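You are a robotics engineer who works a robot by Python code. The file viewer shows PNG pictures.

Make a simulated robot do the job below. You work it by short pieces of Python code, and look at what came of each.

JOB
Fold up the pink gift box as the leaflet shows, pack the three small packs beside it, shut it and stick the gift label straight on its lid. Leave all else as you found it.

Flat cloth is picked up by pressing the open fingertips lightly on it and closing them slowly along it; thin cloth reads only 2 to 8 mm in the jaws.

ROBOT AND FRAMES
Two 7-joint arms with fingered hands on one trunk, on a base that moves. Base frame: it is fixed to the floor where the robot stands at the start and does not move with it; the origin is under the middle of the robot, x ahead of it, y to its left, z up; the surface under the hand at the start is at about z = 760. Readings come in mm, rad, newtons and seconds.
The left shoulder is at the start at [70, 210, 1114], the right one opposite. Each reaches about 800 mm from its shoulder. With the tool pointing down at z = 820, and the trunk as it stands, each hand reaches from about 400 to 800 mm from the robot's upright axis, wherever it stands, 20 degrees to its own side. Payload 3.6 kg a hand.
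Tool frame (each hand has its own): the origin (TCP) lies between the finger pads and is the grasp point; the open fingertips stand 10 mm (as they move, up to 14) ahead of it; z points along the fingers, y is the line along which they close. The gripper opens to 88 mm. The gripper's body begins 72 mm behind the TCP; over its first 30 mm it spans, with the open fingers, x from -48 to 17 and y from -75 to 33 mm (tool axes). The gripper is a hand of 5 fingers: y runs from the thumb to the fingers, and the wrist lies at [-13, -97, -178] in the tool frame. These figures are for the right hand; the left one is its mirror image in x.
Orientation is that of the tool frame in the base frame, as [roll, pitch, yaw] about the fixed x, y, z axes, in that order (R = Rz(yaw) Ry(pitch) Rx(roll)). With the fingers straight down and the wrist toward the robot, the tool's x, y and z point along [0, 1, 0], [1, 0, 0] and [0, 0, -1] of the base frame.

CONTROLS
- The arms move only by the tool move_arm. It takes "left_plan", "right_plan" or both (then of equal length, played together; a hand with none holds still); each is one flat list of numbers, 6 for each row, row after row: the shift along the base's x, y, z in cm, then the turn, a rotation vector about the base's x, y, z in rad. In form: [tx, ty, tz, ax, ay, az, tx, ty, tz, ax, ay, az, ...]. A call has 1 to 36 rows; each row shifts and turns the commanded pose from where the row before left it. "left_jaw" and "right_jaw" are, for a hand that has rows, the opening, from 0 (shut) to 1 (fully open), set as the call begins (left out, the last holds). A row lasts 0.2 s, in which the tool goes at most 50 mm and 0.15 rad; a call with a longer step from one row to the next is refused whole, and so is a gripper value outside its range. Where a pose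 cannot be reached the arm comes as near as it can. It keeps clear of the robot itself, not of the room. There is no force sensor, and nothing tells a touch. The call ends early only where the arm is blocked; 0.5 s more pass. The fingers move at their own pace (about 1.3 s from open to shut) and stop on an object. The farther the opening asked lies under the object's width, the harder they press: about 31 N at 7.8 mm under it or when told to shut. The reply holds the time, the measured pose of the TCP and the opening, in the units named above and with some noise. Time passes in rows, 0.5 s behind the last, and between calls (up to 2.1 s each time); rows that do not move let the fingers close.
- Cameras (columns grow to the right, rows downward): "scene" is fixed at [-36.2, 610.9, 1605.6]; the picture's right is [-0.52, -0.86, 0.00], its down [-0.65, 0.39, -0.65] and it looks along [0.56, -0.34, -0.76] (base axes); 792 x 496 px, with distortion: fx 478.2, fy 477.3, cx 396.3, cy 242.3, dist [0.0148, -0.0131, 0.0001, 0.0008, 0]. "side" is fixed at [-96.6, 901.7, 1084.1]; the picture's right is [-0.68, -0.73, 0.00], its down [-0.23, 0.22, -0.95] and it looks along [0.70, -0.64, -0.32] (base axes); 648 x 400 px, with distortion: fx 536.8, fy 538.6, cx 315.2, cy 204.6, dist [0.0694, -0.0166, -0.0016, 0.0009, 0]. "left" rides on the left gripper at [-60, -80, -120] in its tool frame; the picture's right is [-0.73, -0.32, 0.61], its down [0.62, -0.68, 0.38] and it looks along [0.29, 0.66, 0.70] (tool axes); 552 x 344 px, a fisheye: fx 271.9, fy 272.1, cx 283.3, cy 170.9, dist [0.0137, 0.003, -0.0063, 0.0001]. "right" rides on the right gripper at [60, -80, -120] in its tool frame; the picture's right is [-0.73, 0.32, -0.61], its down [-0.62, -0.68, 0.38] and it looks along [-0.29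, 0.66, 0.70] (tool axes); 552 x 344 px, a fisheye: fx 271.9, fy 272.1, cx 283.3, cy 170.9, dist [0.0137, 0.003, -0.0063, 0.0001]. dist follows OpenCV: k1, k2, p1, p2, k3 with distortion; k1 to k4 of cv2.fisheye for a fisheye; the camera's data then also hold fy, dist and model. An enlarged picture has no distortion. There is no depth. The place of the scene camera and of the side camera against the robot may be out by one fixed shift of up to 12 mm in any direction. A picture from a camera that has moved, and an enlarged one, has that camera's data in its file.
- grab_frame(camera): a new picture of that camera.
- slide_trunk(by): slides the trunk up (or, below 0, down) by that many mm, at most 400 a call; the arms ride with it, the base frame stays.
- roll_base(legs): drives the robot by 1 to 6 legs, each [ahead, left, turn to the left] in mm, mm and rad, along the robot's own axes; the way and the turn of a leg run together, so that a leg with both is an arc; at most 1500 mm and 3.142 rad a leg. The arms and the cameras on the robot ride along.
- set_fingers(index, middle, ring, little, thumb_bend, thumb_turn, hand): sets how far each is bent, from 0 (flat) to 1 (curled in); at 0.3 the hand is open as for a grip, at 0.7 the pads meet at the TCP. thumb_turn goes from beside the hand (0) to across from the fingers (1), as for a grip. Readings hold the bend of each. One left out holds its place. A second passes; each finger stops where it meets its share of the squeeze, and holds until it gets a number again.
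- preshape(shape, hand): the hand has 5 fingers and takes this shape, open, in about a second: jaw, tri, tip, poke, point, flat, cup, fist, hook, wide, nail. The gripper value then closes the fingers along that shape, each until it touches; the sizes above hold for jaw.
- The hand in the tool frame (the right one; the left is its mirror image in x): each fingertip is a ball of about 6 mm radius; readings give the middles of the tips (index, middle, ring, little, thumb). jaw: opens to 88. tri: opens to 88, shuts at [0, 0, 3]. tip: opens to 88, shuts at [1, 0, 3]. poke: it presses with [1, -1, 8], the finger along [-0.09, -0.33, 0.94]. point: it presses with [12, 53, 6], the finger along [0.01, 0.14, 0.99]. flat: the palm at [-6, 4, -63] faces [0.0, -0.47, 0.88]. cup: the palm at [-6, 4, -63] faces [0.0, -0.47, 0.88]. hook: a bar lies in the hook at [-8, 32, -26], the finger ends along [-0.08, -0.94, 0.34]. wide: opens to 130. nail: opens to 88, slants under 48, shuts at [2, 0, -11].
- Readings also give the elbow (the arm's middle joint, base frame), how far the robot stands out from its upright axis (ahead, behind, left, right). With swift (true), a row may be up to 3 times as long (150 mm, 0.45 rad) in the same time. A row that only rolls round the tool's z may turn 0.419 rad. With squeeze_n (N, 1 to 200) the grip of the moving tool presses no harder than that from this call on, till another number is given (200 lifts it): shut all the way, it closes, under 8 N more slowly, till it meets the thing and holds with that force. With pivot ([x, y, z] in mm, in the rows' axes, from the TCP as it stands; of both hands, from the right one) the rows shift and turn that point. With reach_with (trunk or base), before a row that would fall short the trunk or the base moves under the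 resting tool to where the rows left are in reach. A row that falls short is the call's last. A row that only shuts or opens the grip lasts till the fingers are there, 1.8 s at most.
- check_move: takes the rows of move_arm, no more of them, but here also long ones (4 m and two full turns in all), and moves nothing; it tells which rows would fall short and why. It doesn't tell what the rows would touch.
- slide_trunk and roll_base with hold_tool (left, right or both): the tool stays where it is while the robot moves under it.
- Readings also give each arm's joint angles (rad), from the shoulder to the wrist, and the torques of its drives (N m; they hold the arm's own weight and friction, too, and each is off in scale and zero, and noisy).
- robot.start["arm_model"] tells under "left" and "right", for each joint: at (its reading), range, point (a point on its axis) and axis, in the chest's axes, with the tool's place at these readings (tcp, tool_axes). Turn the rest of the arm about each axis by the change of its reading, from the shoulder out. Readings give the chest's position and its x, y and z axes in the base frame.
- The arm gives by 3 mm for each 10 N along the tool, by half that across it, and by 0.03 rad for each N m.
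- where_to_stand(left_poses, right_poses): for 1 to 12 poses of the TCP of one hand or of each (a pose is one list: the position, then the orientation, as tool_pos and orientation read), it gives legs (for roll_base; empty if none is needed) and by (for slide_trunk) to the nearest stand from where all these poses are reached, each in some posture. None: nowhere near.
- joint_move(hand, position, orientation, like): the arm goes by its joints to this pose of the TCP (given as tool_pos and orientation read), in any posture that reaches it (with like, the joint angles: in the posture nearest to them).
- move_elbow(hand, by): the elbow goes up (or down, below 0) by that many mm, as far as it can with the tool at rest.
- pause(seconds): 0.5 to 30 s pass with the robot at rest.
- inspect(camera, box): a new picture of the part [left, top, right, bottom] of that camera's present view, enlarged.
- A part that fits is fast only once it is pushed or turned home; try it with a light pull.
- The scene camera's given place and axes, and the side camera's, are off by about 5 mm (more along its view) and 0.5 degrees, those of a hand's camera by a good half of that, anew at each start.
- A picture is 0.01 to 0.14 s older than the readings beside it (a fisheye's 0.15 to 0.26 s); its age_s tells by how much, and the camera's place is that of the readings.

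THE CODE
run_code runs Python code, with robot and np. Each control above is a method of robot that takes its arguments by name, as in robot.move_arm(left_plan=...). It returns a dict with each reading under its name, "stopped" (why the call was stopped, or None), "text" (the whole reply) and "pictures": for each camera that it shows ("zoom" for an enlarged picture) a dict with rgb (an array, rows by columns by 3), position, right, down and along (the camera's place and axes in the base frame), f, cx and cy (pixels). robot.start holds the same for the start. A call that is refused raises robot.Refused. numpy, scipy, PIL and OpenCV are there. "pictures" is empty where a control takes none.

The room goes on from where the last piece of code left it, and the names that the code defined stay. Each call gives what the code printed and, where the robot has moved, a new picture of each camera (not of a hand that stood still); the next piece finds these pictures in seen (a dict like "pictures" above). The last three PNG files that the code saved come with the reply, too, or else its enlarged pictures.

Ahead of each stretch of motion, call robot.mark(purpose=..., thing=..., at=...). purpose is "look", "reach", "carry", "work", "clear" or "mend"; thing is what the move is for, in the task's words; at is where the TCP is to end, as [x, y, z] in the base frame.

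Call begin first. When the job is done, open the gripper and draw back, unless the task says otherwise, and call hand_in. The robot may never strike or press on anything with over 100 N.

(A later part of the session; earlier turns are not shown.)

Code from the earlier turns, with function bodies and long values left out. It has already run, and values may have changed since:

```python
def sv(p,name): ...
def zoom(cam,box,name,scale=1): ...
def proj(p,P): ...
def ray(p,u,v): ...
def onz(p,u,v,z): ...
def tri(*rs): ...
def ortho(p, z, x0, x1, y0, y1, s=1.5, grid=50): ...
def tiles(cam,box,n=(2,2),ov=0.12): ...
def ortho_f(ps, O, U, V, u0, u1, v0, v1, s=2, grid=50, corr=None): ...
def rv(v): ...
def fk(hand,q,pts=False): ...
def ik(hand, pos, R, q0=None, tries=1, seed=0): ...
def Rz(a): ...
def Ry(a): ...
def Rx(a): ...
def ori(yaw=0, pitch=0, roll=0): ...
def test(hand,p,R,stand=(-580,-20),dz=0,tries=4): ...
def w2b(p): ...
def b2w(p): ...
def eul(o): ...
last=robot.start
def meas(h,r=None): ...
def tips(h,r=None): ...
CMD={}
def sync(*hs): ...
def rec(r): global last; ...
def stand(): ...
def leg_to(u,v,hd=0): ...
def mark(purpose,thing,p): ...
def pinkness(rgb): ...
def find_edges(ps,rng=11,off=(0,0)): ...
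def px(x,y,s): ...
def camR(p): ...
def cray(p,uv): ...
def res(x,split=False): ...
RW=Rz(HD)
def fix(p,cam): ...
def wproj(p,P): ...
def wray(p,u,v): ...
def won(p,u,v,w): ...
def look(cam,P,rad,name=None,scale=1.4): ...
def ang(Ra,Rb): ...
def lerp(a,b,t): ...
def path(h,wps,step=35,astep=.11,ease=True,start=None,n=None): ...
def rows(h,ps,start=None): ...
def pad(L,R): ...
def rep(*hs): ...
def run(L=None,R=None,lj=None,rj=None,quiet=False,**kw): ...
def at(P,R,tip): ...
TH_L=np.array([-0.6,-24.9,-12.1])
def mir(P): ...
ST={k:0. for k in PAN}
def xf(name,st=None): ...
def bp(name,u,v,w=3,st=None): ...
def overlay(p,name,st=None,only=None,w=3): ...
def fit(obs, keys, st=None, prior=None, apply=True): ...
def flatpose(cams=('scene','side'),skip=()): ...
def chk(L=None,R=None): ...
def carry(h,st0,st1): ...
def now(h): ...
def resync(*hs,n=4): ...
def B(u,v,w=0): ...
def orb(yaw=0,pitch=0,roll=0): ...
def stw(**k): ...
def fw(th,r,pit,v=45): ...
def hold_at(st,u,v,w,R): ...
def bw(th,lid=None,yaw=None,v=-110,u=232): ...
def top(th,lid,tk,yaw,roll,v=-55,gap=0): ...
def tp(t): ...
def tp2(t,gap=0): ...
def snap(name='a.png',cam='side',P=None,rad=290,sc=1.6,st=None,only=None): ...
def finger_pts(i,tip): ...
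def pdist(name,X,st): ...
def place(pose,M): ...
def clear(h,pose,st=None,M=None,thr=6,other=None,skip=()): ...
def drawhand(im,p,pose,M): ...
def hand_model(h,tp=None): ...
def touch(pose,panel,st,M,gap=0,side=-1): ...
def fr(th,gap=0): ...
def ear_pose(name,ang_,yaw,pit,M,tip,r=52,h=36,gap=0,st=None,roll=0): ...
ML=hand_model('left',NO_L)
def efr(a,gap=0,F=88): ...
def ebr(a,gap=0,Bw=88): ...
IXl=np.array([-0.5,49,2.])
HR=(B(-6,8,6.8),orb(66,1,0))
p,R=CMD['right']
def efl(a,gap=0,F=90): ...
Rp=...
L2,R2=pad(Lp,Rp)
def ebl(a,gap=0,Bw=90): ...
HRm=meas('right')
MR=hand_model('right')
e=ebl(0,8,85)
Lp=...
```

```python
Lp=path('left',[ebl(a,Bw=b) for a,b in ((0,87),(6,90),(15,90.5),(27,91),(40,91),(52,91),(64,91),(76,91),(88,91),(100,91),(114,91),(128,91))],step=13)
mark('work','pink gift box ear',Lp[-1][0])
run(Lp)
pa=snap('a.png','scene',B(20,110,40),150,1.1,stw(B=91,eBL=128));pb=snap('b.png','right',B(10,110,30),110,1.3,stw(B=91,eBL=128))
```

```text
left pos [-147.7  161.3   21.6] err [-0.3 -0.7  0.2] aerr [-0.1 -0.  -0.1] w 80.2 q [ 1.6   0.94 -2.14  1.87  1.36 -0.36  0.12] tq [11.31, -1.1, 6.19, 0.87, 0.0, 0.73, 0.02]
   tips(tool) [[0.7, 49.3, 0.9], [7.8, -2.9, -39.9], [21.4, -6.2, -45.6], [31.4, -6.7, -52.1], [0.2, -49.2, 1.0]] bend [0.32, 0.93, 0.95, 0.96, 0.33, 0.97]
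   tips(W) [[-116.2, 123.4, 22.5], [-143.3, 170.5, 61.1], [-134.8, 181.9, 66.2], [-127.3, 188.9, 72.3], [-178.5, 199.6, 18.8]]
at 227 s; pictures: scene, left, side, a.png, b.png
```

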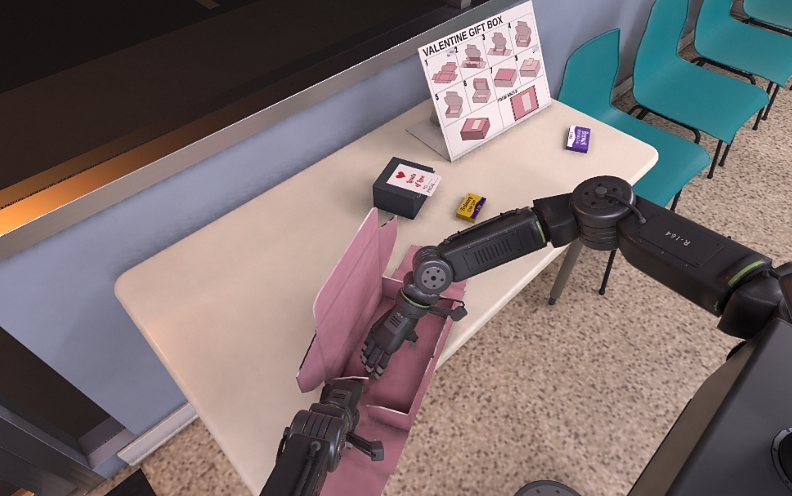

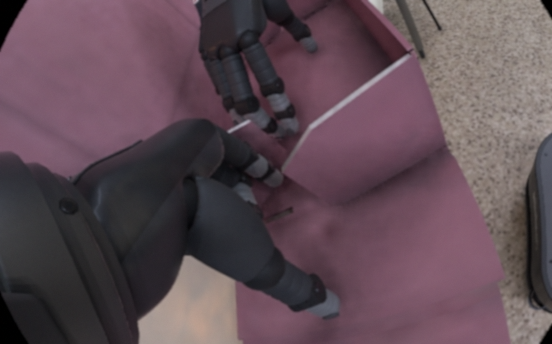

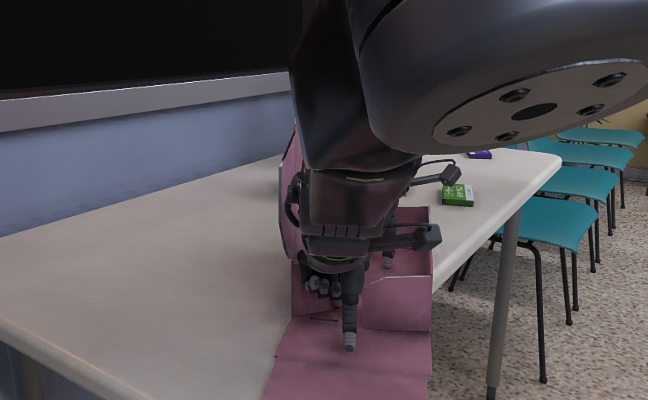

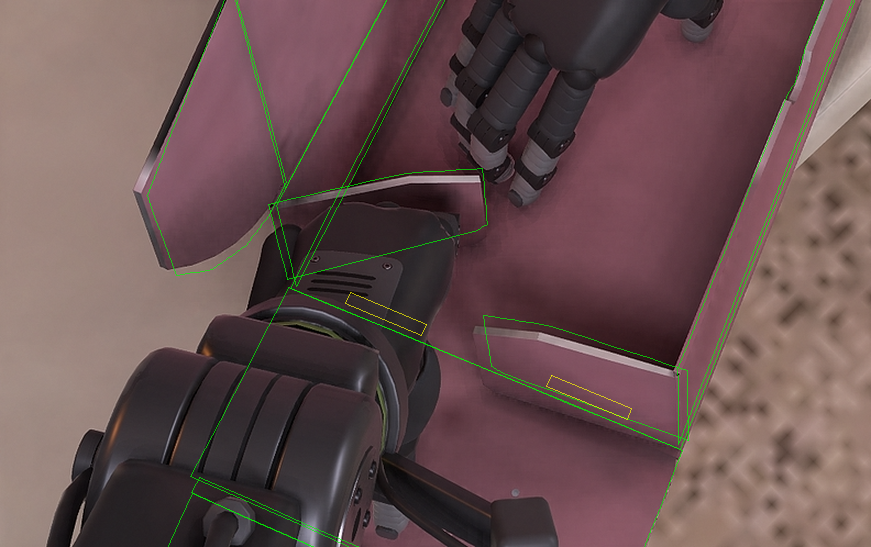

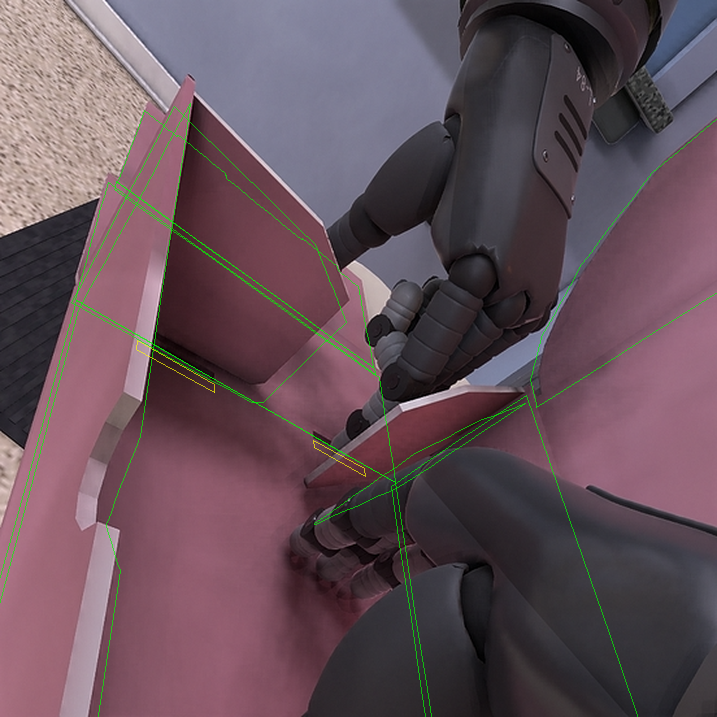

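```python
ST.update(eBL=87,eFL=85,B=91,F=91,wL=2,tuck=4)
def lidpush(Bw,gap=0,v=92,u=275): return at(bp('lid',u,v,3+6.3+gap,stw(B=Bw)),orb(-28,12,0),IXl)
Lp=path('left',[ebl(100),ebl(80,14),at(B(25,160,90),orb(-50,0,-4),IXl),lidpush(91,22)],step=32)
Lp+=path('left',[lidpush(91,0),lidpush(84.5)],start=Lp[-1],step=10)
for a in Lp[2:]: print(clear('left',a,ST,ML,thr=4,other=(HRm,MR)),end=' | ')
if chk(Lp):
    mark('work','pink gift box lid',Lp[-1][0])
    run(Lp,quiet=True)
    Lp=path('left',[lidpush(91,20),(B(-30,270,130),orb(-70,25,0))],step=40)
    mark('reach','pink gift box side wall',Lp[-1][0])
    run(Lp,quiet=True)
    rec(robot.preshape(shape='jaw',hand='left'));rep()
    ST['B']=86
    pa=snap('a.png','scene',B(20,20,60),260,1.4);pb=snap('b.png','right',B(10,110,50),130,1.3)
```

```text
eBL:index2:-3 eBL:index3:-3 eBL:index1:1 |  |  |  |  |  |  |  |  |  |  | lid:index3:0 lid:index2:2 | lid:index2:-6 lid:index3:-6 lid:index1:2 tuck:index2:1 tuck:index1:2 | lid:index2:-7 lid:index1:-6 lid:index3:-1 tuck:index1:-7 tuck:index2:-7 wL:ring1:3 wL:ring2:3 wL:middle1:4 | lid:index1:-6 lid:index2:-6 lid:middle1:-1 tuck:index1:-8 tuck:index2:-7 tuck:middle1:3 wL:middle1:-1 wL:middle2:-1 wL:ring1:-1 | CHECK 17 every row is in reach
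left pos [-244.3  262.7  128.6] err [ 0.3 -0.4 -1.4] aerr [ 0.1  0.2 -0.2] w 80.0 q [ 1.57  1.76 -1.96  2.29  2.11 -0.29 -0.9 ] tq [3.51, -0.08, 5.41, 2.16, 0.22, 0.44, -0.01]
   tips(tool) [[-4.8, 48.1, 2.8], [8.9, 44.9, 2.8], [23.3, 45.9, 2.4], [35.9, 39.7, -12.4], [0.2, -49.2, 1.0]] bend [0.31, 0.34, 0.34, 0.41, 0.33, 0.97]
   tips(W) [[-216.7, 227.0, 146.3], [-208.8, 238.6, 144.9], [-197.9, 248.1, 145.7], [-197.0, 265.3, 156.5], [-274.7, 294.8, 107.1]]
right pos [-114.5   33.6   10.9] err [2.2 1.3 4.1] aerr [ 0.4 -0.3 -0.2] w 79.1 q [ 1.39  0.33 -1.84  1.31  2.   -0.68 -0.86] tq [7.96, -0.84, 0.98, -0.69, -0.38, -0.48, -0.03]
   tips(tool) [[5.1, 48.6, 1.8], [-9.0, 50.0, 2.7], [-23.6, 50.8, -0.4], [-35.8, 48.5, -15.6], [0.9, -48.2, 0.7]] bend [0.3, 0.3, 0.3, 0.3, 0.38, 0.97]
   tips(W) [[-119.4, 82.3, 10.2], [-105.3, 83.6, 9.5], [-90.7, 84.3, 12.7], [-78.6, 81.6, 27.9], [-115.7, -14.5, 9.1]]
at 238 s; pictures: scene, left, side, a.png, b.png
```

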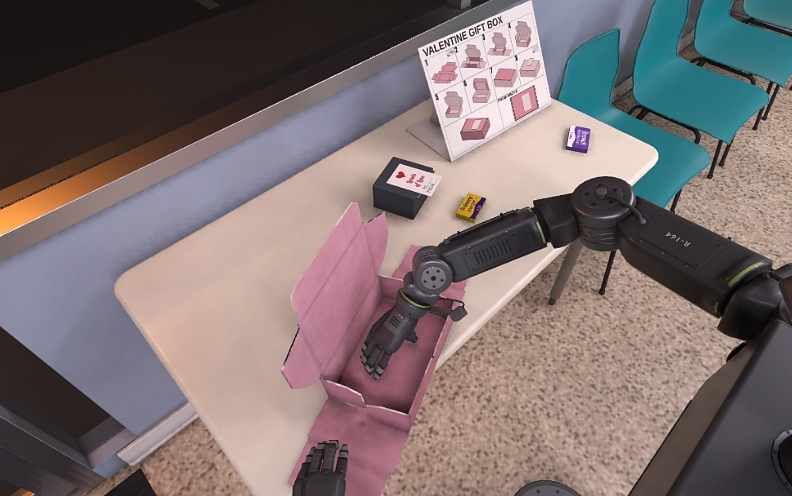

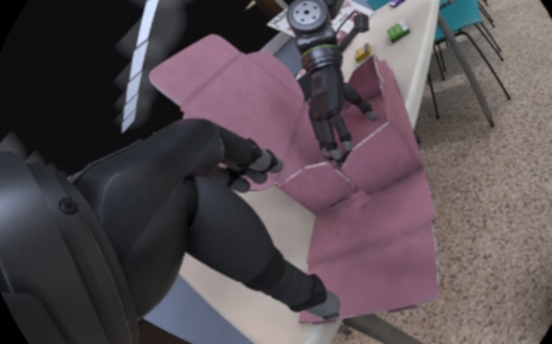

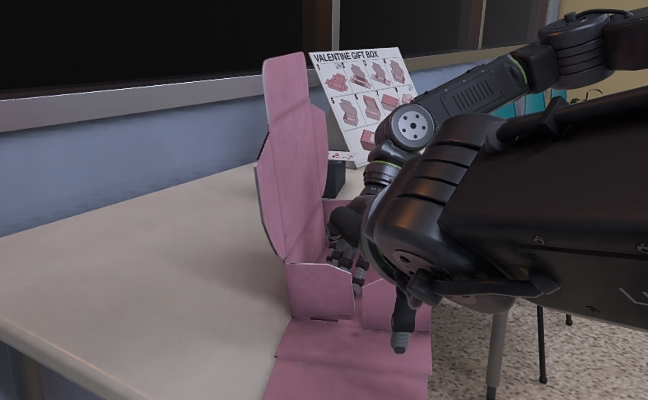

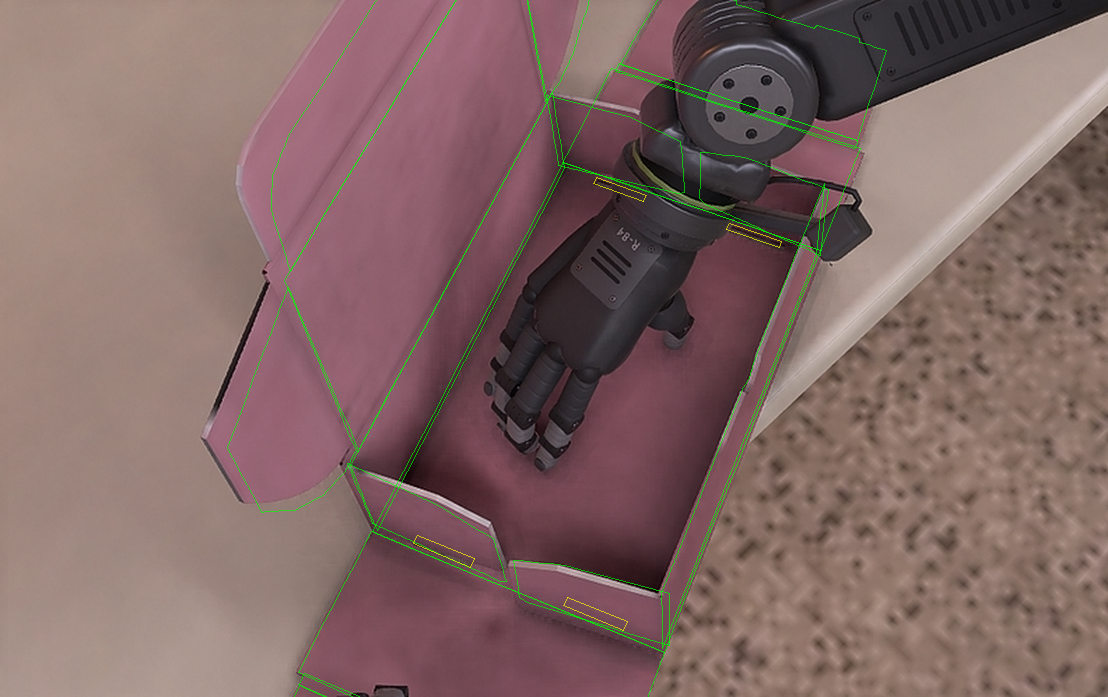

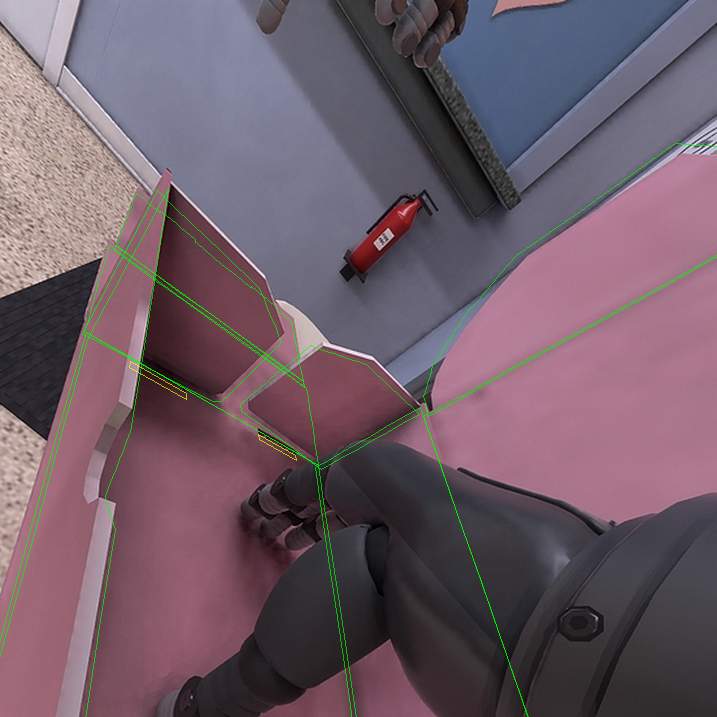

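```python
ST.update(B=83.5,eBL=90,v=29.5)
resync('left',n=2)
JO_R=[[4.9,49,2.4],[-9,50,3.3],[-23,50,0],[-36,48,-16],[0,-50,1]];JO_L=[[-a,b,c] for a,b,c in JO_R]
ML=hand_model('left',JO_L);MR=hand_model('right',JO_R)
def side_pose(sd,S,T,pit,vf,M,tip,u=-16,gap=0,yaw=86,st=None):
    s=dict(st or ST);s['S'+sd]=S;s['P'+sd]=T/2;s['I'+sd]=T/2;sg=1 if sd=='L' else -1
    return touch(at(bp('I'+sd,u,sg*vf,-7,s),Rz(s['yaw'])@ori(-sg*yaw,pit,0),tip),'I'+sd,s,M,gap),s
MIDl=np.array(JO_L[1],float)
seq=[(0,0,52,266),(8,3,51,266),(18,8,48,265),(30,10,43,264),(45,10,36,262),(60,10,28,260),(75,10,20,258),(88,10,14,256)]
HR=(B(-6,-38,6.8),orb(66,1,0))
wp=[]
for S,T,pit,vf in seq:
    P,s=side_pose('L',S,T,pit,vf,ML,MIDl,u=np.interp(S,[0,88],[-16,0]));wp.append(P);print(S,clear('left',P,s,ML,thr=5,other=(HR,MR)))
e0=(wp[0][0]+[0,0,-4],wp[0][1]);e1=(e0[0]+Rz(ST['yaw'])@[0,26,0],e0[1])
Lp=path('left',[(e1[0]+Rz(ST['yaw'])@[0,8,50],orb(-84,44)),e1,e0],step=30)
p,R=CMD['right']
Rp=path('right',[(p+[0,0,16],R),(HR[0]+[0,0,16],HR[1]),HR],step=18)
for a in Lp: print(clear('left',a,ST,ML,thr=4),end=' | ')
if chk(Lp+path('left',wp,start=e0),Rp):
    mark('reach','pink gift box side wall',e0[0])
    run(Lp,Rp)
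    pb=snap('b.png','left',B(-10,265,0),70,1.2)
```

```text
0 IL:middle2:0 IL:middle3:3 IL:ring2:4
8 IL:middle2:0 IL:middle3:1 IL:ring2:4
18 IL:middle2:0 IL:middle3:1 IL:ring2:5
30 IL:middle2:0 IL:middle3:1
45 IL:middle2:0 IL:middle3:1
60 IL:middle2:0 IL:middle3:1 IL:index3:4
75 IL:middle2:0 IL:middle3:1 IL:index3:3
88 IL:middle2:0 IL:middle3:1 IL:index3:1
 |  |  |  |  |  |  |  | IL:middle2:4 | CHECK 18 left hand would fall short: row 3, 4, 5, 6, 7, 8, 9 (row 3: joint 3, 5 at its end (1 is at the shoulder); short by 17.0 mm and 0.052 rad; another posture of the arm reaches the last pose; with reach_with the robot looks for a place from which the rows are in reach)
at 241 s; pictures: scene, side
```

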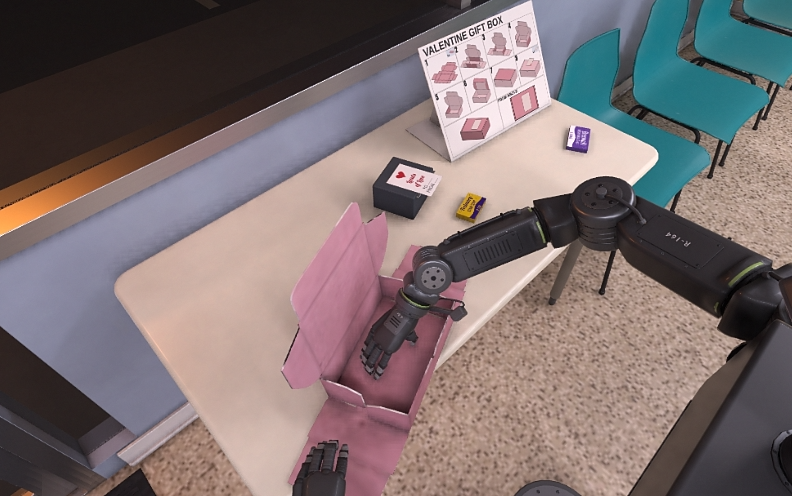

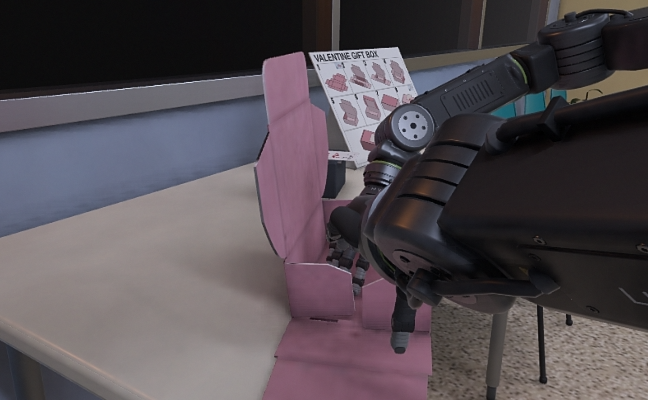

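```python
def chkq(L=None,R=None):
    L,R=pad(L,R);kw={}
    n=len(L or R);k=int(np.ceil(n/36));idx=list(range(n-1,-1,-k))[::-1]
    if L:kw['left_plan']=rows('left',[L[i] for i in idx])
    if R:kw['right_plan']=rows('right',[R[i] for i in idx])
    t=robot.check_move(**kw)['text'].split('\n')[0];return t[:150]
def side_seq(sd,p0,yaw0,M,tip):
    seq=[(0,0,p0,262),(8,3,p0,262),(18,8,p0-1,262),(30,10,p0-3,262),(45,10,p0-6,261),(60,10,19,260),(75,10,16,258),(88,10,14,256)]
    return [side_pose(sd,S,T,pit,vf,M,tip,u=np.interp(S,[0,88],[-16,0]),yaw=np.interp(S,[0,60],[yaw0,86])) for S,T,pit,vf in seq]
for p0,y0 in ((28,86),(28,75),(34,75),(24,80)):
    W=side_seq('L',p0,y0,ML,MIDl);wp=[w[0] for w in W]
    e0=(wp[0][0]+[0,0,-4],wp[0][1]);e1=(e0[0]+Rz(ST['yaw'])@[0,22,0],e0[1])
    Lp=path('left',[(e1[0]+Rz(ST['yaw'])@[0,4,50],e1[1]),e1,e0],step=30)
    print(p0,y0,chkq(Lp+path('left',wp,start=e0)),'tipw',(wp[0][0]+wp[0][1]@MIDl).round(0),clear('left',wp[0],ST,ML,thr=4))
```

```text
28 86 left hand would fall short: row 4, 5, 6, 7, 8, 9 (row 4: joint 3, 5 at its end (1 is at the shoulder); short by 15.0 mm and 0.035 rad; another posture tipw [-228.  262.  -40.] IL:middle1:0 IL:middle2:0
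28 75 left hand would fall short: row 4, 5, 6, 7, 8, 9 (row 4: joint 3, 5 at its end (1 is at the shoulder); short by 11.0 mm and 0.017 rad; another posture tipw [-228.  262.  -40.] IL:middle1:0 IL:middle2:0
34 75 left hand would fall short: row 4, 5, 6, 7, 8, 9 (row 4: joint 3, 5 at its end (1 is at the shoulder); short by 29.0 mm and 0.035 rad; another posture tipw [-228.  262.  -37.] IL:middle1:0 IL:middle2:0
24 80 left hand would fall short: row 5, 6, 7, 8, 9 (row 5: joint 3, 5 at its end (1 is at the shoulder); short by 27.0 mm and 0.035 rad; another posture of tipw [-228.  262.  -42.] IL:middle1:0 IL:middle2:1
at 243 s; pictures: scene, side
```

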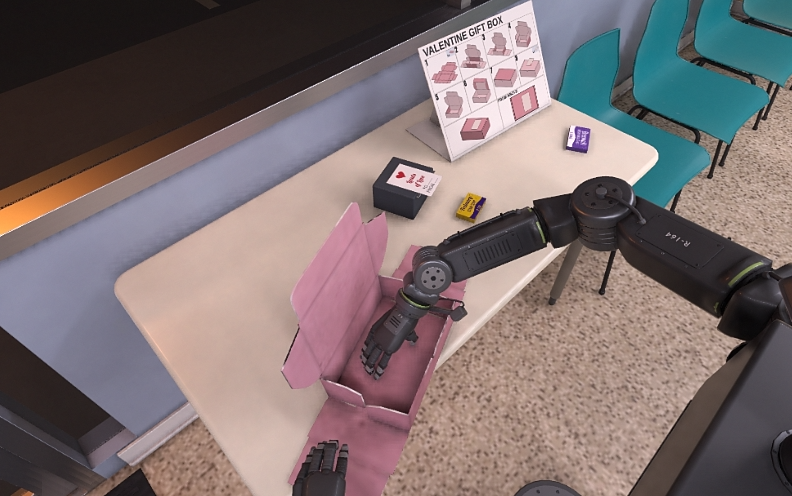

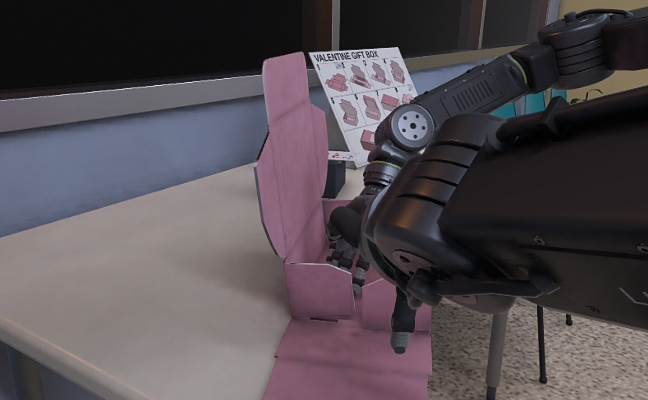

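```python
import inspect as _i
import dis
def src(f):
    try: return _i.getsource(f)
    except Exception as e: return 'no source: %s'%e
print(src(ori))
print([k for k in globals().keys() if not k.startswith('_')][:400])
```

```text
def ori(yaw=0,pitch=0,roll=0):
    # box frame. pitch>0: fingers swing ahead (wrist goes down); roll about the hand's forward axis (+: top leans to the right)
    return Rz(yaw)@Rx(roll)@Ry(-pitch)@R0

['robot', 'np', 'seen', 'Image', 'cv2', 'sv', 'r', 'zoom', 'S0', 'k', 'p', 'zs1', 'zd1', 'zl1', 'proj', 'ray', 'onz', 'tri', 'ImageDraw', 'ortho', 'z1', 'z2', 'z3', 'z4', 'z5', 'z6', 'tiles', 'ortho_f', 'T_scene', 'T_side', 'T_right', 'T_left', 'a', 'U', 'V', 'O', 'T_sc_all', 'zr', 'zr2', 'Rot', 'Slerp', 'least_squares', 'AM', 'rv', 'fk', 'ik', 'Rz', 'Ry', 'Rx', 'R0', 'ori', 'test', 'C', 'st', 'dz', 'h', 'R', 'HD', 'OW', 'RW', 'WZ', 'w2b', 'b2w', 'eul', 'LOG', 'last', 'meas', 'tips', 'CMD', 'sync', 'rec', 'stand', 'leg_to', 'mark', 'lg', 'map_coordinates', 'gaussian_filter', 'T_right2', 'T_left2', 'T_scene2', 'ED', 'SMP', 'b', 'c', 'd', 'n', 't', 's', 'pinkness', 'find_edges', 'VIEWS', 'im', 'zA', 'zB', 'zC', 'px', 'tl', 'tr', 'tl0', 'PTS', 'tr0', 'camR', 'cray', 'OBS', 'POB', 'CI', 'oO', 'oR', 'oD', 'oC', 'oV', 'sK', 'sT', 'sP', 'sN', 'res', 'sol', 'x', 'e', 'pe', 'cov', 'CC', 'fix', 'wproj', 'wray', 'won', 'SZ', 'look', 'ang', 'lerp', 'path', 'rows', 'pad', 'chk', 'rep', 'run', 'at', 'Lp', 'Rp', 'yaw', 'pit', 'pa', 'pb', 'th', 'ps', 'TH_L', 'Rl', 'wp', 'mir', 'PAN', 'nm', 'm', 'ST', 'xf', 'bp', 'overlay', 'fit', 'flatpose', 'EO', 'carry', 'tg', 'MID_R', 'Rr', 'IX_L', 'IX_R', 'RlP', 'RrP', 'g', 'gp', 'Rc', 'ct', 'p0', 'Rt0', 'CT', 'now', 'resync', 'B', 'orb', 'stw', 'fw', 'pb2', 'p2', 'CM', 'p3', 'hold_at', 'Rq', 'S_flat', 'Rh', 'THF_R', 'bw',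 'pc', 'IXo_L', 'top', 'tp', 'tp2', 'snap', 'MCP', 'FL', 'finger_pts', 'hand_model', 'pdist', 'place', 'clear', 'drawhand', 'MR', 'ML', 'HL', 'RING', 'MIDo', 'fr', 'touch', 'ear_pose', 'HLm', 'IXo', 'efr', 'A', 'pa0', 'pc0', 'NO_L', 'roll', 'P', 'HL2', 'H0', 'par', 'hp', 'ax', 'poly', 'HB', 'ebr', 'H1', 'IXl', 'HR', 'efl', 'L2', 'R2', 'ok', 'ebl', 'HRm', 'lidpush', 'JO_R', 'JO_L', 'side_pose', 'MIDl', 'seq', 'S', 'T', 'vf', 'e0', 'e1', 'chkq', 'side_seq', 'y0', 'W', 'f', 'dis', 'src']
at 243 s; pictures: none, as the robot has not moved
```

```python
snap('a.png','scene',P=B(0,0,20),rad=420,sc=1.6)
snap('b.png','side',P=B(0,0,20),rad=380,sc=1.6)
rep('left','right')
print(stand())
```

```text
left pos [-244.3  262.7  128.6] err [-0.2 -1.3 -0. ] aerr [ 0.1 -0.  -0.1] w 80.0 q [ 1.57  1.76 -1.96  2.29  2.11 -0.29 -0.9 ] tq [3.51, -0.08, 5.41, 2.16, 0.22, 0.44, -0.01]
   tips(tool) [[-4.8, 48.1, 2.8], [8.9, 44.9, 2.8], [23.3, 45.9, 2.4], [35.9, 39.7, -12.4], [0.2, -49.2, 1.0]] bend [0.31, 0.34, 0.34, 0.41, 0.33, 0.97]
   tips(W) [[-216.7, 227.0, 146.3], [-208.8, 238.6, 144.9], [-197.9, 248.1, 145.7], [-197.0, 265.3, 156.5], [-274.7, 294.8, 107.1]]
right pos [-114.5   33.6   10.9] err [2.2 1.3 4.1] aerr [ 0.4 -0.3 -0.2] w 79.1 q [ 1.39  0.33 -1.84  1.31  2.   -0.68 -0.86] tq [7.96, -0.84, 0.98, -0.69, -0.38, -0.48, -0.03]
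   tips(tool) [[5.1, 48.6, 1.8], [-9.0, 50.0, 2.7], [-23.6, 50.8, -0.4], [-35.8, 48.5, -15.6], [0.9, -48.2, 0.7]] bend [0.3, 0.3, 0.3, 0.3, 0.38, 0.97]
   tips(W) [[-119.4, 82.3, 10.2], [-105.3, 83.6, 9.5], [-90.7, 84.3, 12.7], [-78.6, 81.6, 27.9], [-115.7, -14.5, 9.1]]
(np.float64(-631.0994591939133), np.float64(-4.82331791644699), np.float64(0.3011800454492253))
at 247 s; pictures: a.png, b.png
```

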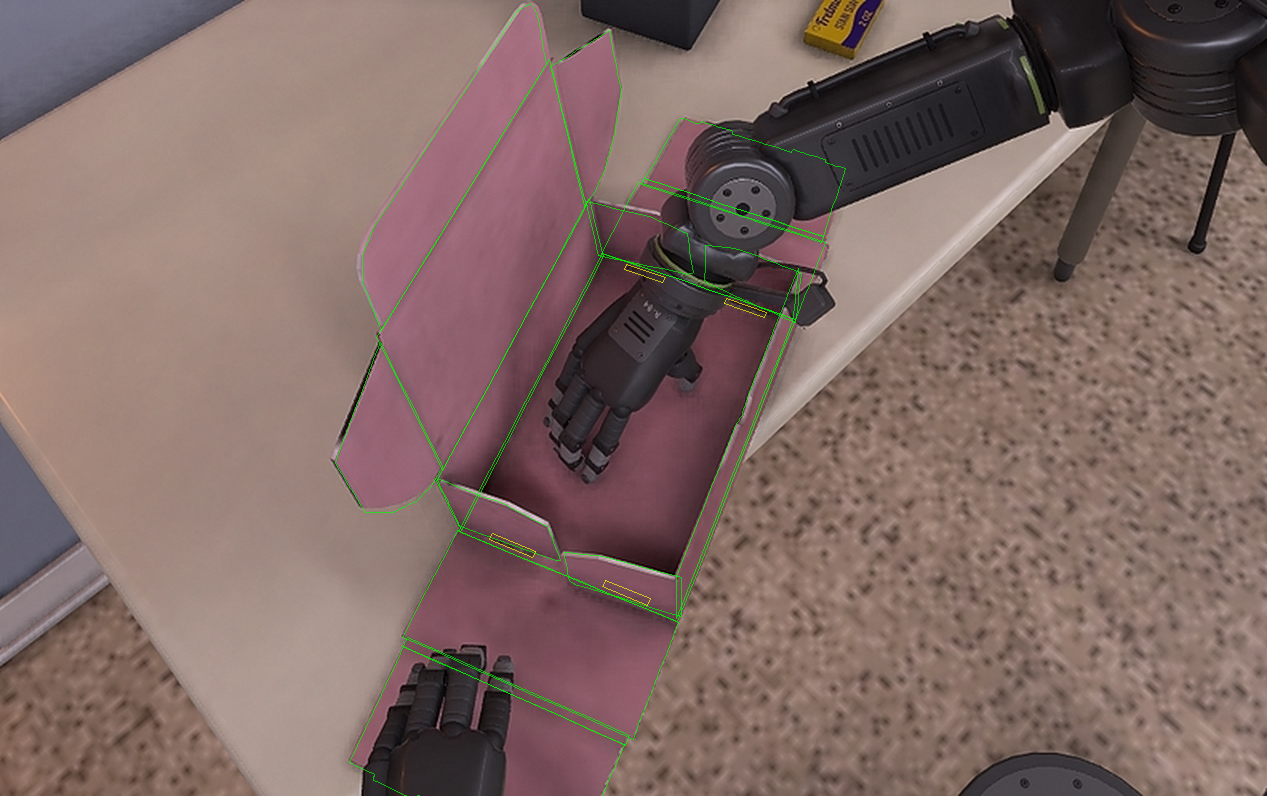

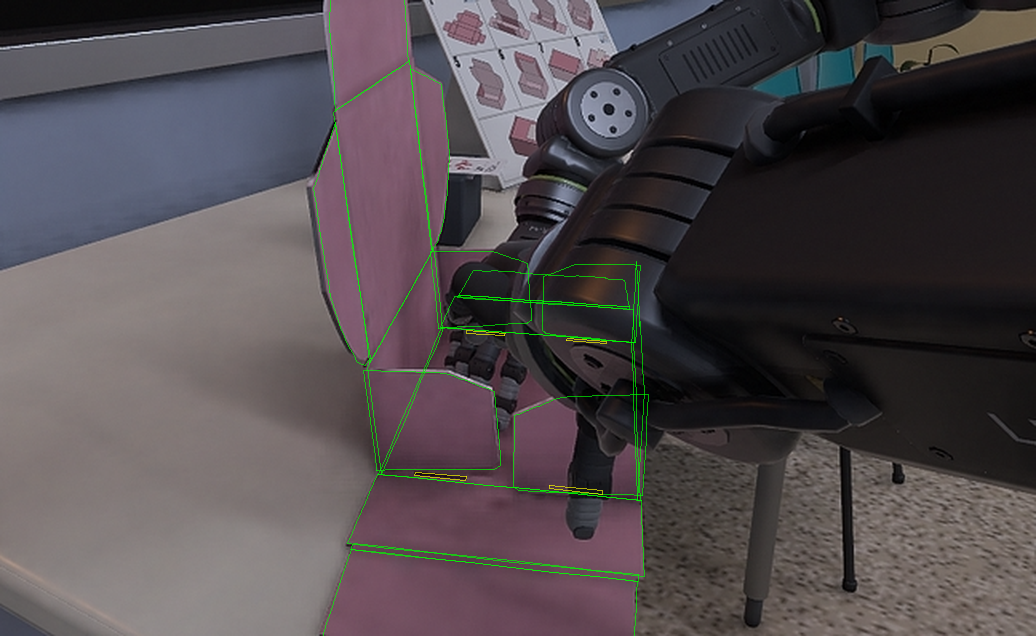

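```python
def chest():
    return b2w(last['chest position']), RW.T@np.array(last['chest axes']).T
def ikw(h,pose,q0=None,ch=None,tries=1):
    c,Rc_=ch or chest()
    return ik(h,Rc_.T@(pose[0]-c),Rc_.T@pose[1],q0 if q0 is not None else last[h+'_joint angles'],tries)
def follow(h,ps,ch=None,q0=None,pr=True):
    q=np.array(last[h+'_joint angles'] if q0 is None else q0);o=[];c,Rc_=ch or chest()
    for p in ps:
        e,m,q=ikw(h,p,q,ch)[0];el=Rc_@fk(h,q,True)[2][3]+c;o.append((e,m,q,el))
        if pr:print(f"e={e:.0f} m={m:.2f} q={q.round(2).tolist()} el={el.round(0)}")
    return o
print(chest()[0])
print(MIDl,IXl,TH_L)
for yw,pt in [(86,45),(75,40),(60,40),(60,30),(45,40),(30,45),(10,55)]:
    ps,s=side_pose('L',0,0,pt,258,JO_L,MIDl,u=-30,gap=6,yaw=yw)
    pp=path('left',[(ps[0]+Rz(ST['yaw'])@np.array([0,50,120]),ps[1]),ps],n=6)
    o=follow('left',pp,pr=False);e,m,q,el=o[-1]
    print(yw,pt,'TCP',ps[0].round(0),f"e={e:.0f} m={m:.2f} q={q.round(2).tolist()} el={el.round(0)}",clear('left',ps,s,JO_L))
```

```text
[-632.87   -3.18  353.83]
[ 9.  50.   3.3] [-0.5 49.   2. ] [ -0.6 -24.9 -12.1]
Traceback (most recent call last):
  File "code79", line 16, in <module>
    ps,s=side_pose('L',0,0,pt,258,JO_L,MIDl,u=-30,gap=6,yaw=yw)
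         ~~~~~~~~~^^^^^^^^^^^^^^^^^^^^^^^^^^^^^^^^^^^^^^^^^^^^^
  File "code72", line 8, in side_pose
    return touch(at(bp('I'+sd,u,sg*vf,-7,s),Rz(s['yaw'])@ori(-sg*yaw,pit,0),tip),'I'+sd,s,M,gap),s
           ~~~~~^^^^^^^^^^^^^^^^^^^^^^^^^^^^^^^^^^^^^^^^^^^^^^^^^^^^^^^^^^^^^^^^^^^^^^^^^^^^^^^^
  File "code52", line 5, in touch
    d=(pdist(panel,place((p,pose[1]),M),st)-M[0][:,3]).min()
                   ~~~~~^^^^^^^^^^^^^^^
  File "code50", line 9, in place
    def place(pose,M): return pose[0]+M[0][:,:3]@pose[1].T
                                      ~~~~^^^^^^
TypeError: list indices must be integers or slices, not tuple
at 247 s; pictures: none, as the robot has not moved
```

```python
for yw,pt in [(86,45),(75,40),(60,40),(60,30),(45,40),(30,45),(10,55)]:
    ps,s=side_pose('L',0,0,pt,258,ML,MIDl,u=-30,gap=6,yaw=yw)
    pp=path('left',[(ps[0]+Rz(ST['yaw'])@np.array([0,50,120]),ps[1]),ps],n=6)
    o=follow('left',pp,pr=False);e,m,q,el=o[-1]
    print(yw,pt,'TCP',ps[0].round(0),f"e={e:.0f} m={m:.2f} q={q.round(2).tolist()} el={el.round(0)}",clear('left',ps,s,ML))
    for e,m,q in sorted(ikw('left',ps,tries=8),key=lambda a:(round(a[0]/2),-a[1]))[:2]: print('     ',round(e),round(m,2),q.round(2).tolist())
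```

```text
86 45 TCP [-265.  282.  -73.] e=119 m=0.02 q=[1.75, 1.59, -2.55, 1.97, 2.84, -0.46, -2.03] el=[-552.  513.  333.] IL:middle1:5 IL:middle2:5
      0 0.3 [-0.24, 0.85, -0.21, 1.37, 2.56, -1.1, -2.09]
      0 0.28 [-0.25, 0.8, -0.13, 1.37, -0.67, 1.13, 1.1]
75 40 TCP [-272.  279.  -72.] e=106 m=0.02 q=[1.73, 1.62, -2.55, 2.05, 2.84, -0.26, -1.94] el=[-562.  513.  331.] IL:middle1:6 IL:middle2:6
      0 0.5 [-0.44, 0.67, 0.09, 1.6, -0.89, 0.92, 1.28]
      0 0.34 [-0.41, 0.5, 0.25, 1.6, -1.12, 1.07, 1.4]
60 40 TCP [-278.  270.  -72.] e=111 m=0.02 q=[1.71, 1.65, -2.55, 2.16, 2.84, -0.01, -1.81] el=[-573.  513.  329.] IL:middle1:6
      0 0.57 [-0.59, 0.51, 0.18, 1.77, -0.98, 0.67, 1.34]
      0 0.32 [0.94, 1.25, -2.25, 1.77, 1.33, 0.94, -0.31]
60 30 TCP [-281.  272.  -71.] e=0 m=0.32 q=[1.03, 1.34, -2.25, 1.9, 1.43, 0.68, -0.39] el=[-496.  499.  291.] IL:middle1:6
      0 0.54 [-0.62, 0.58, 0.17, 1.9, -1.33, 0.58, 1.73]
      0 0.32 [1.03, 1.34, -2.25, 1.9, 1.43, 0.68, -0.39]
45 40 TCP [-281.  259.  -73.] e=0 m=0.32 q=[0.82, 1.21, -2.18, 1.9, 1.7, 1.1, -0.62] el=[-483.  485.  252.] IL:middle1:6
      0 0.49 [-0.66, 0.32, 0.19, 1.9, -1.11, 0.44, 1.38]
      0 0.34 [0.77, 1.22, -2.12, 1.9, 1.69, 1.08, -0.62]
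30 45 TCP [-278.  248.  -74.] e=0 m=0.32 q=[-0.01, 1.1, -1.24, 1.92, 1.71, 1.1, -0.86] el=[-560.  467.  190.] 
      0 0.48 [-0.67, 0.59, -0.21, 1.92, -2.02, -0.41, 2.44]
      0 0.28 [0.06, 1.11, -1.34, 1.92, 1.73, 1.13, -0.85]
10 55 TCP [-268.  237.  -75.] e=0 m=0.32 q=[-0.4, 0.61, -0.67, 1.79, 1.46, 1.09, -1.01] el=[-648.  367.  105.] 
      0 0.56 [-0.59, 0.27, -0.25, 1.79, -2.1, -0.71, 2.29]
      0 0.29 [-0.38, 0.63, -0.71, 1.79, 1.48, 1.12, -1.02]
at 247 s; pictures: none, as the robot has not moved
```

```python
def bd(u,v,w): return Rz(ST['yaw'])@np.array([u,v,w],float)
def lseq(y0,p0,u0=-30):
    seq=[(0,0,p0,256,y0),(8,3,p0,256,y0),(18,8,p0-1,256,y0+3),(30,12,p0-5,256,y0+9),(45,14,p0-11,256,y0+17),(60,14,20,255,76),(75,14,16,254,82),(88,14,14,253,86)]
    return [side_pose('L',S,T,pit,vf,ML,MIDl,u=np.interp(S,[0,88],[u0,0]),yaw=yw) for S,T,pit,vf,yw in seq]
for y0,p0 in [(60,30),(50,35),(45,40),(40,30),(55,25)]:
    sq=lseq(y0,p0)
    s0=sq[0][0]
    pre=[(s0[0]+bd(-10,55,130),s0[1]),(s0[0]+bd(-5,42,35),s0[1]),(s0[0]+bd(0,6,-6),s0[1])]
    Lp=path('left',pre+[a for a,_ in sq[1:]],step=30)
    print(y0,p0,len(Lp),s0[0].round(0),(s0[0]+s0[1]@MIDl).round(0),chkq(Lp))
```

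```text
60 30 19 [-280.  270.  -65.] [-239.  251.  -43.] left hand would fall short: row 6, 7, 8, 9 (row 6: joint 3, 5 at its end (1 is at the shoulder); short by 30.0 mm and 0.0 rad; another posture of the 
50 35 19 [-281.  262.  -67.] [-239.  251.  -41.] left hand would fall short: row 4, 5, 6, 7, 8, 9 (row 4: joint 3 at its end (1 is at the shoulder); short by 6.0 mm and 0.017 rad; another posture of 
45 40 21 [-280.  257.  -68.] [-239.  251.  -38.] left hand would fall short: row 4, 5, 6, 7, 8, 9, 10 (row 4: joint 3 at its end (1 is at the shoulder); short by 8.0 mm and 0.035 rad; another posture
40 30 22 [-285.  255.  -69.] [-239.  251.  -46.] left hand would fall short: row 16 (row 16: joint 5 at its end (1 is at the shoulder); short by 14.0 mm and 0.052 rad; another posture of the arm reac
55 25 19 [-283.  268.  -65.] [-239.  251.  -47.] left hand would fall short: row 6, 7, 8, 9 (row 6: joint 3 at its end (1 is at the shoulder); short by 25.0 mm and 0.0 rad; another posture of the arm
at 249 s; pictures: scene, side
```

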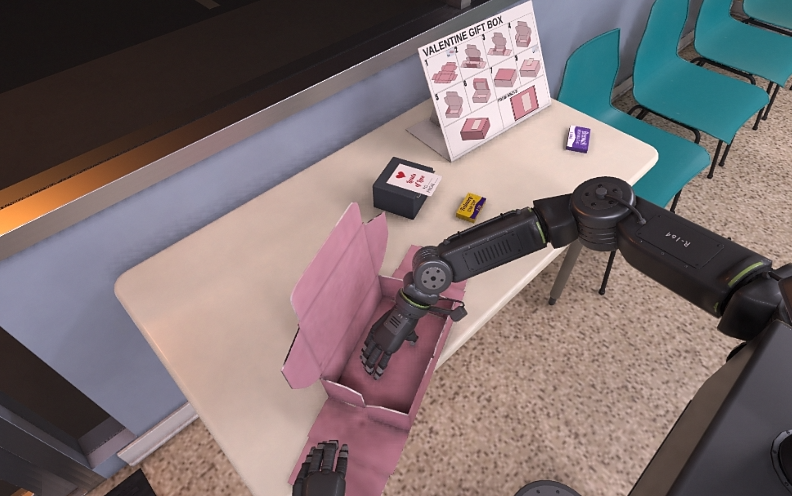

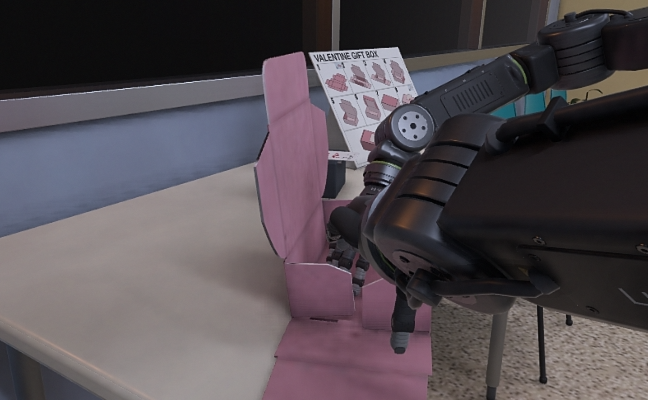

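```python
def lseq(yws,pts,u0=-30):
    seq=[(0,0,256),(8,3,256),(18,8,256),(30,12,256),(45,14,256),(60,14,255),(75,14,254),(88,14,253)]
    return [side_pose('L',S,T,pit,vf,ML,MIDl,u=np.interp(S,[0,88],[u0,0]),yaw=yw) for (S,T,vf),yw,pit in zip(seq,yws,pts)]
import time
for yws,pts in [([40,40,40,40,42,48,58,70],[30,30,28,24,18,14,12,12]),
                ([40,40,40,42,48,56,66,76],[30,30,26,20,12,8,8,10]),
                ([40,40,45,55,68,80,86,86],[30,30,30,30,30,28,24,20]),
                ([35,35,35,35,38,45,55,65],[32,32,32,30,26,22,18,14]),
                ([40,40,48,60,72,82,86,86],[30,30,26,20,14,12,12,12])]:
    sq=lseq(yws,pts)
    s0=sq[0][0]
    pre=[(s0[0]+bd(-10,55,130),s0[1]),(s0[0]+bd(-5,42,35),s0[1]),(s0[0]+bd(0,6,-6),s0[1])]
    Lp=path('left',pre+[a for a,_ in sq[1:]],step=30)
    print(yws,pts,len(Lp),chkq(Lp))
```

```text
[40, 40, 40, 40, 42, 48, 58, 70] [30, 30, 28, 24, 18, 14, 12, 12] 22 left hand would fall short: row 16, 17, 18, 19, 20, 21 (row 16: joint 4, 5 at its end (1 is at the shoulder); short by 8.0 mm and 0.017 rad; another p
[40, 40, 40, 42, 48, 56, 66, 76] [30, 30, 26, 20, 12, 8, 8, 10] 22 left hand would fall short: row 16 (row 16: joint 4, 5 at its end (1 is at the shoulder); short by 19.0 mm and 0.07 rad; another posture of the arm re
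[40, 40, 45, 55, 68, 80, 86, 86] [30, 30, 30, 30, 30, 28, 24, 20] 22 every row is in reach
[35, 35, 35, 35, 38, 45, 55, 65] [32, 32, 32, 30, 26, 22, 18, 14] 22 left hand would fall short: row 17, 18, 20, 21 (row 17: joint 4 at its end (1 is at the shoulder); short by 21.0 mm and 0.052 rad; another posture of 
[40, 40, 48, 60, 72, 82, 86, 86] [30, 30, 26, 20, 14, 12, 12, 12] 22 left hand would fall short: row 16 (row 16: joint 5 at its end (1 is at the shoulder); short by 7.0 mm and 0.035 rad; another posture of the arm reach
at 252 s; pictures: scene, side
```

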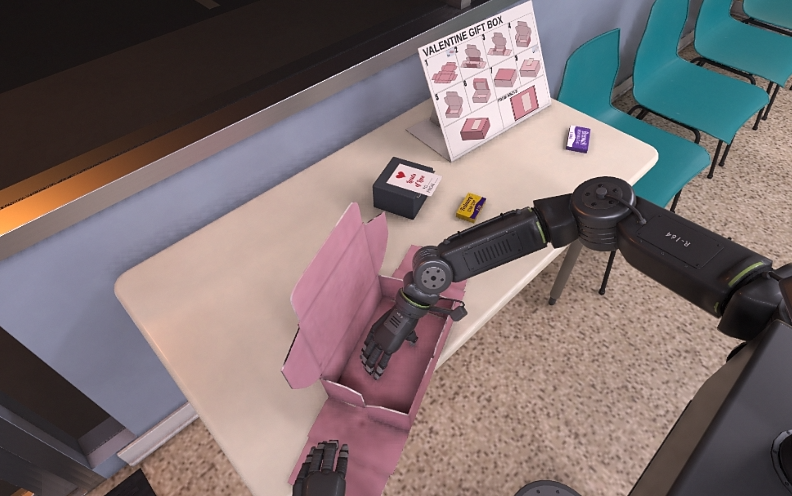

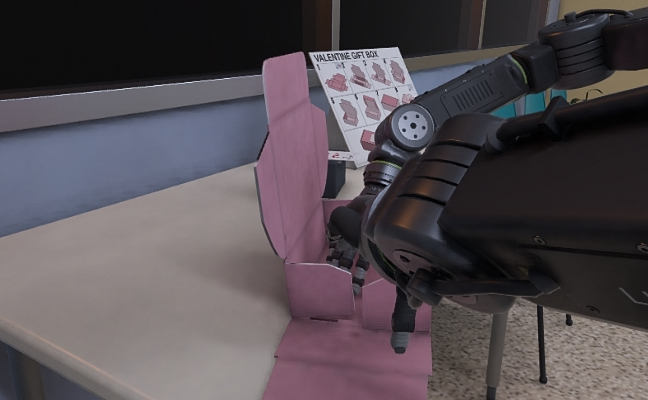

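```python
def jtips(h,j):
    o=np.array([[5,49,2],[-9,50,3],[-23,50,0],[-36,48,-16],[0,-50,1]],float);s=np.array([[5,6,3],[-9,6,3],[-23,6,0],[-36,8,-10],[0,-7,3]],float)
    t=s+(o-s)*j;t[:,2]+=16*j*(1-j)
    if h=='left':t[:,0]*=-1
    return t
def JM(h,j): return hand_model(h,jtips(h,j).tolist())
ML65=JM('left',.65)
sq=lseq([40,40,45,55,68,80,86,88],[30,30,30,30,30,28,24,20])
s0=sq[0][0]
pre=[(s0[0]+bd(-10,55,130),s0[1]),(s0[0]+bd(-5,42,35),s0[1]),(s0[0]+bd(0,6,-6),s0[1])]
HR=(B(-6,-38,6.8),orb(66,1,0))
def w2box(p): return Rz(ST['yaw']).T@(np.array(p)-[ST['u'],ST['v'],0])
for p in pre: print('pre',w2box(p[0]).round(0),clear('left',p,ST,ML))
for p,s in sq: print(s['SL'],w2box(p[0]).round(0),'tip',w2box(p[0]+p[1]@MIDl).round(0),clear('left',p,s,ML,other=(HR,MR)))
m65=jtips('left',.65)[1]
ro=[side_pose('L',90,T,pit,vf,ML65,m65,u=2,yaw=90) for T,pit,vf in [(14,20,253),(35,18,253),(55,16,253),(75,14,254),(95,12,254),(115,10,256),(130,8,260)]]
for p,s in ro: print(s['PL']*2,w2box(p[0]).round(0),'tip',w2box(p[0]+p[1]@m65).round(0),'thumb',w2box(p[0]+p[1]@jtips('left',.65)[4]).round(0),clear('left',p,s,ML65,other=(HR,MR)),'|',clear('right',HR,s,MR,skip=('base','table')))
Lp=path('left',pre+[a for a,_ in sq[1:]]+[a for a,_ in ro[1:]]+[(B(-7,118,22),orb(-90,2))],step=30)
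print(len(Lp),chkq(Lp))
```

```text
pre [-80. 333.  61.] 
pre [-75. 320. -34.] 
pre [-70. 284. -75.] 
0 [-70. 278. -69.] tip [-30. 256. -46.] IL:index1:0 IL:middle1:1
8 [-67. 284. -39.] tip [-27. 262. -17.] IL:middle1:0 IL:index1:0 IL:middle2:2
18 [-62. 286.  -1.] tip [-24. 261.  21.] IL:middle1:0 IL:middle2:0 IL:index1:2
30 [-53. 277.  41.] tip [-20. 245.  63.] IL:middle2:0 IL:index2:1 IL:index1:1
45 [-40. 256.  76.] tip [-15. 218.  98.] IL:middle2:0 IL:middle3:1 IL:index2:2
60 [-26. 229.  99.] tip [-10. 186. 120.] IL:middle2:0 IL:middle3:1 IL:index3:2
75 [-17. 197. 114.] tip [ -4. 151. 131.] IL:middle2:0 IL:middle3:1 IL:index3:1
88 [-11. 168. 119.] tip [  0. 120. 133.] IL:middle3:0 IL:index3:1 IL:middle2:2
14.0 [ -7. 152. 128.] tip [  2. 117. 134.] thumb [ -7. 183. 111.] IL:middle2:0 IL:middle3:1 IL:index3:2 | 
35.0 [ -7. 132. 123.] tip [  2.  97. 128.] thumb [ -7. 163. 108.] IL:middle3:0 IL:index3:1 IL:ring3:2 | 
55.0 [ -7. 116. 114.] tip [  2.  81. 117.] thumb [ -7. 148.  99.] IL:middle3:0 IL:index3:1 IL:ring3:3 | 
75.0 [ -7. 105. 100.] tip [  2.  70. 102.] thumb [ -7. 137.  86.] IL:middle3:0 IL:index3:1 IL:ring3:3 | 
95.0 [ -7. 100.  82.] tip [ 2. 65. 83.] thumb [ -7. 133.  70.] SL:thumb3:3 IL:middle3:0 IL:index3:0 IL:ring3:3 | 
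115.0 [-7. 83. 98.] tip [ 2. 48. 98.] thumb [ -7. 117.  87.] SL:thumb3:4 PL:thumb3:0 IL:thumb3:0 | 
130.0 [-7. 72. 84.] tip [ 2. 37. 82.] thumb [ -7. 106.  74.] SL:thumb3:4 PL:thumb3:0 PL:thumb2:3 IL:thumb3:-5 IL:thumb2:2 | 
29 every row is in reach
at 254 s; pictures: scene, side
```

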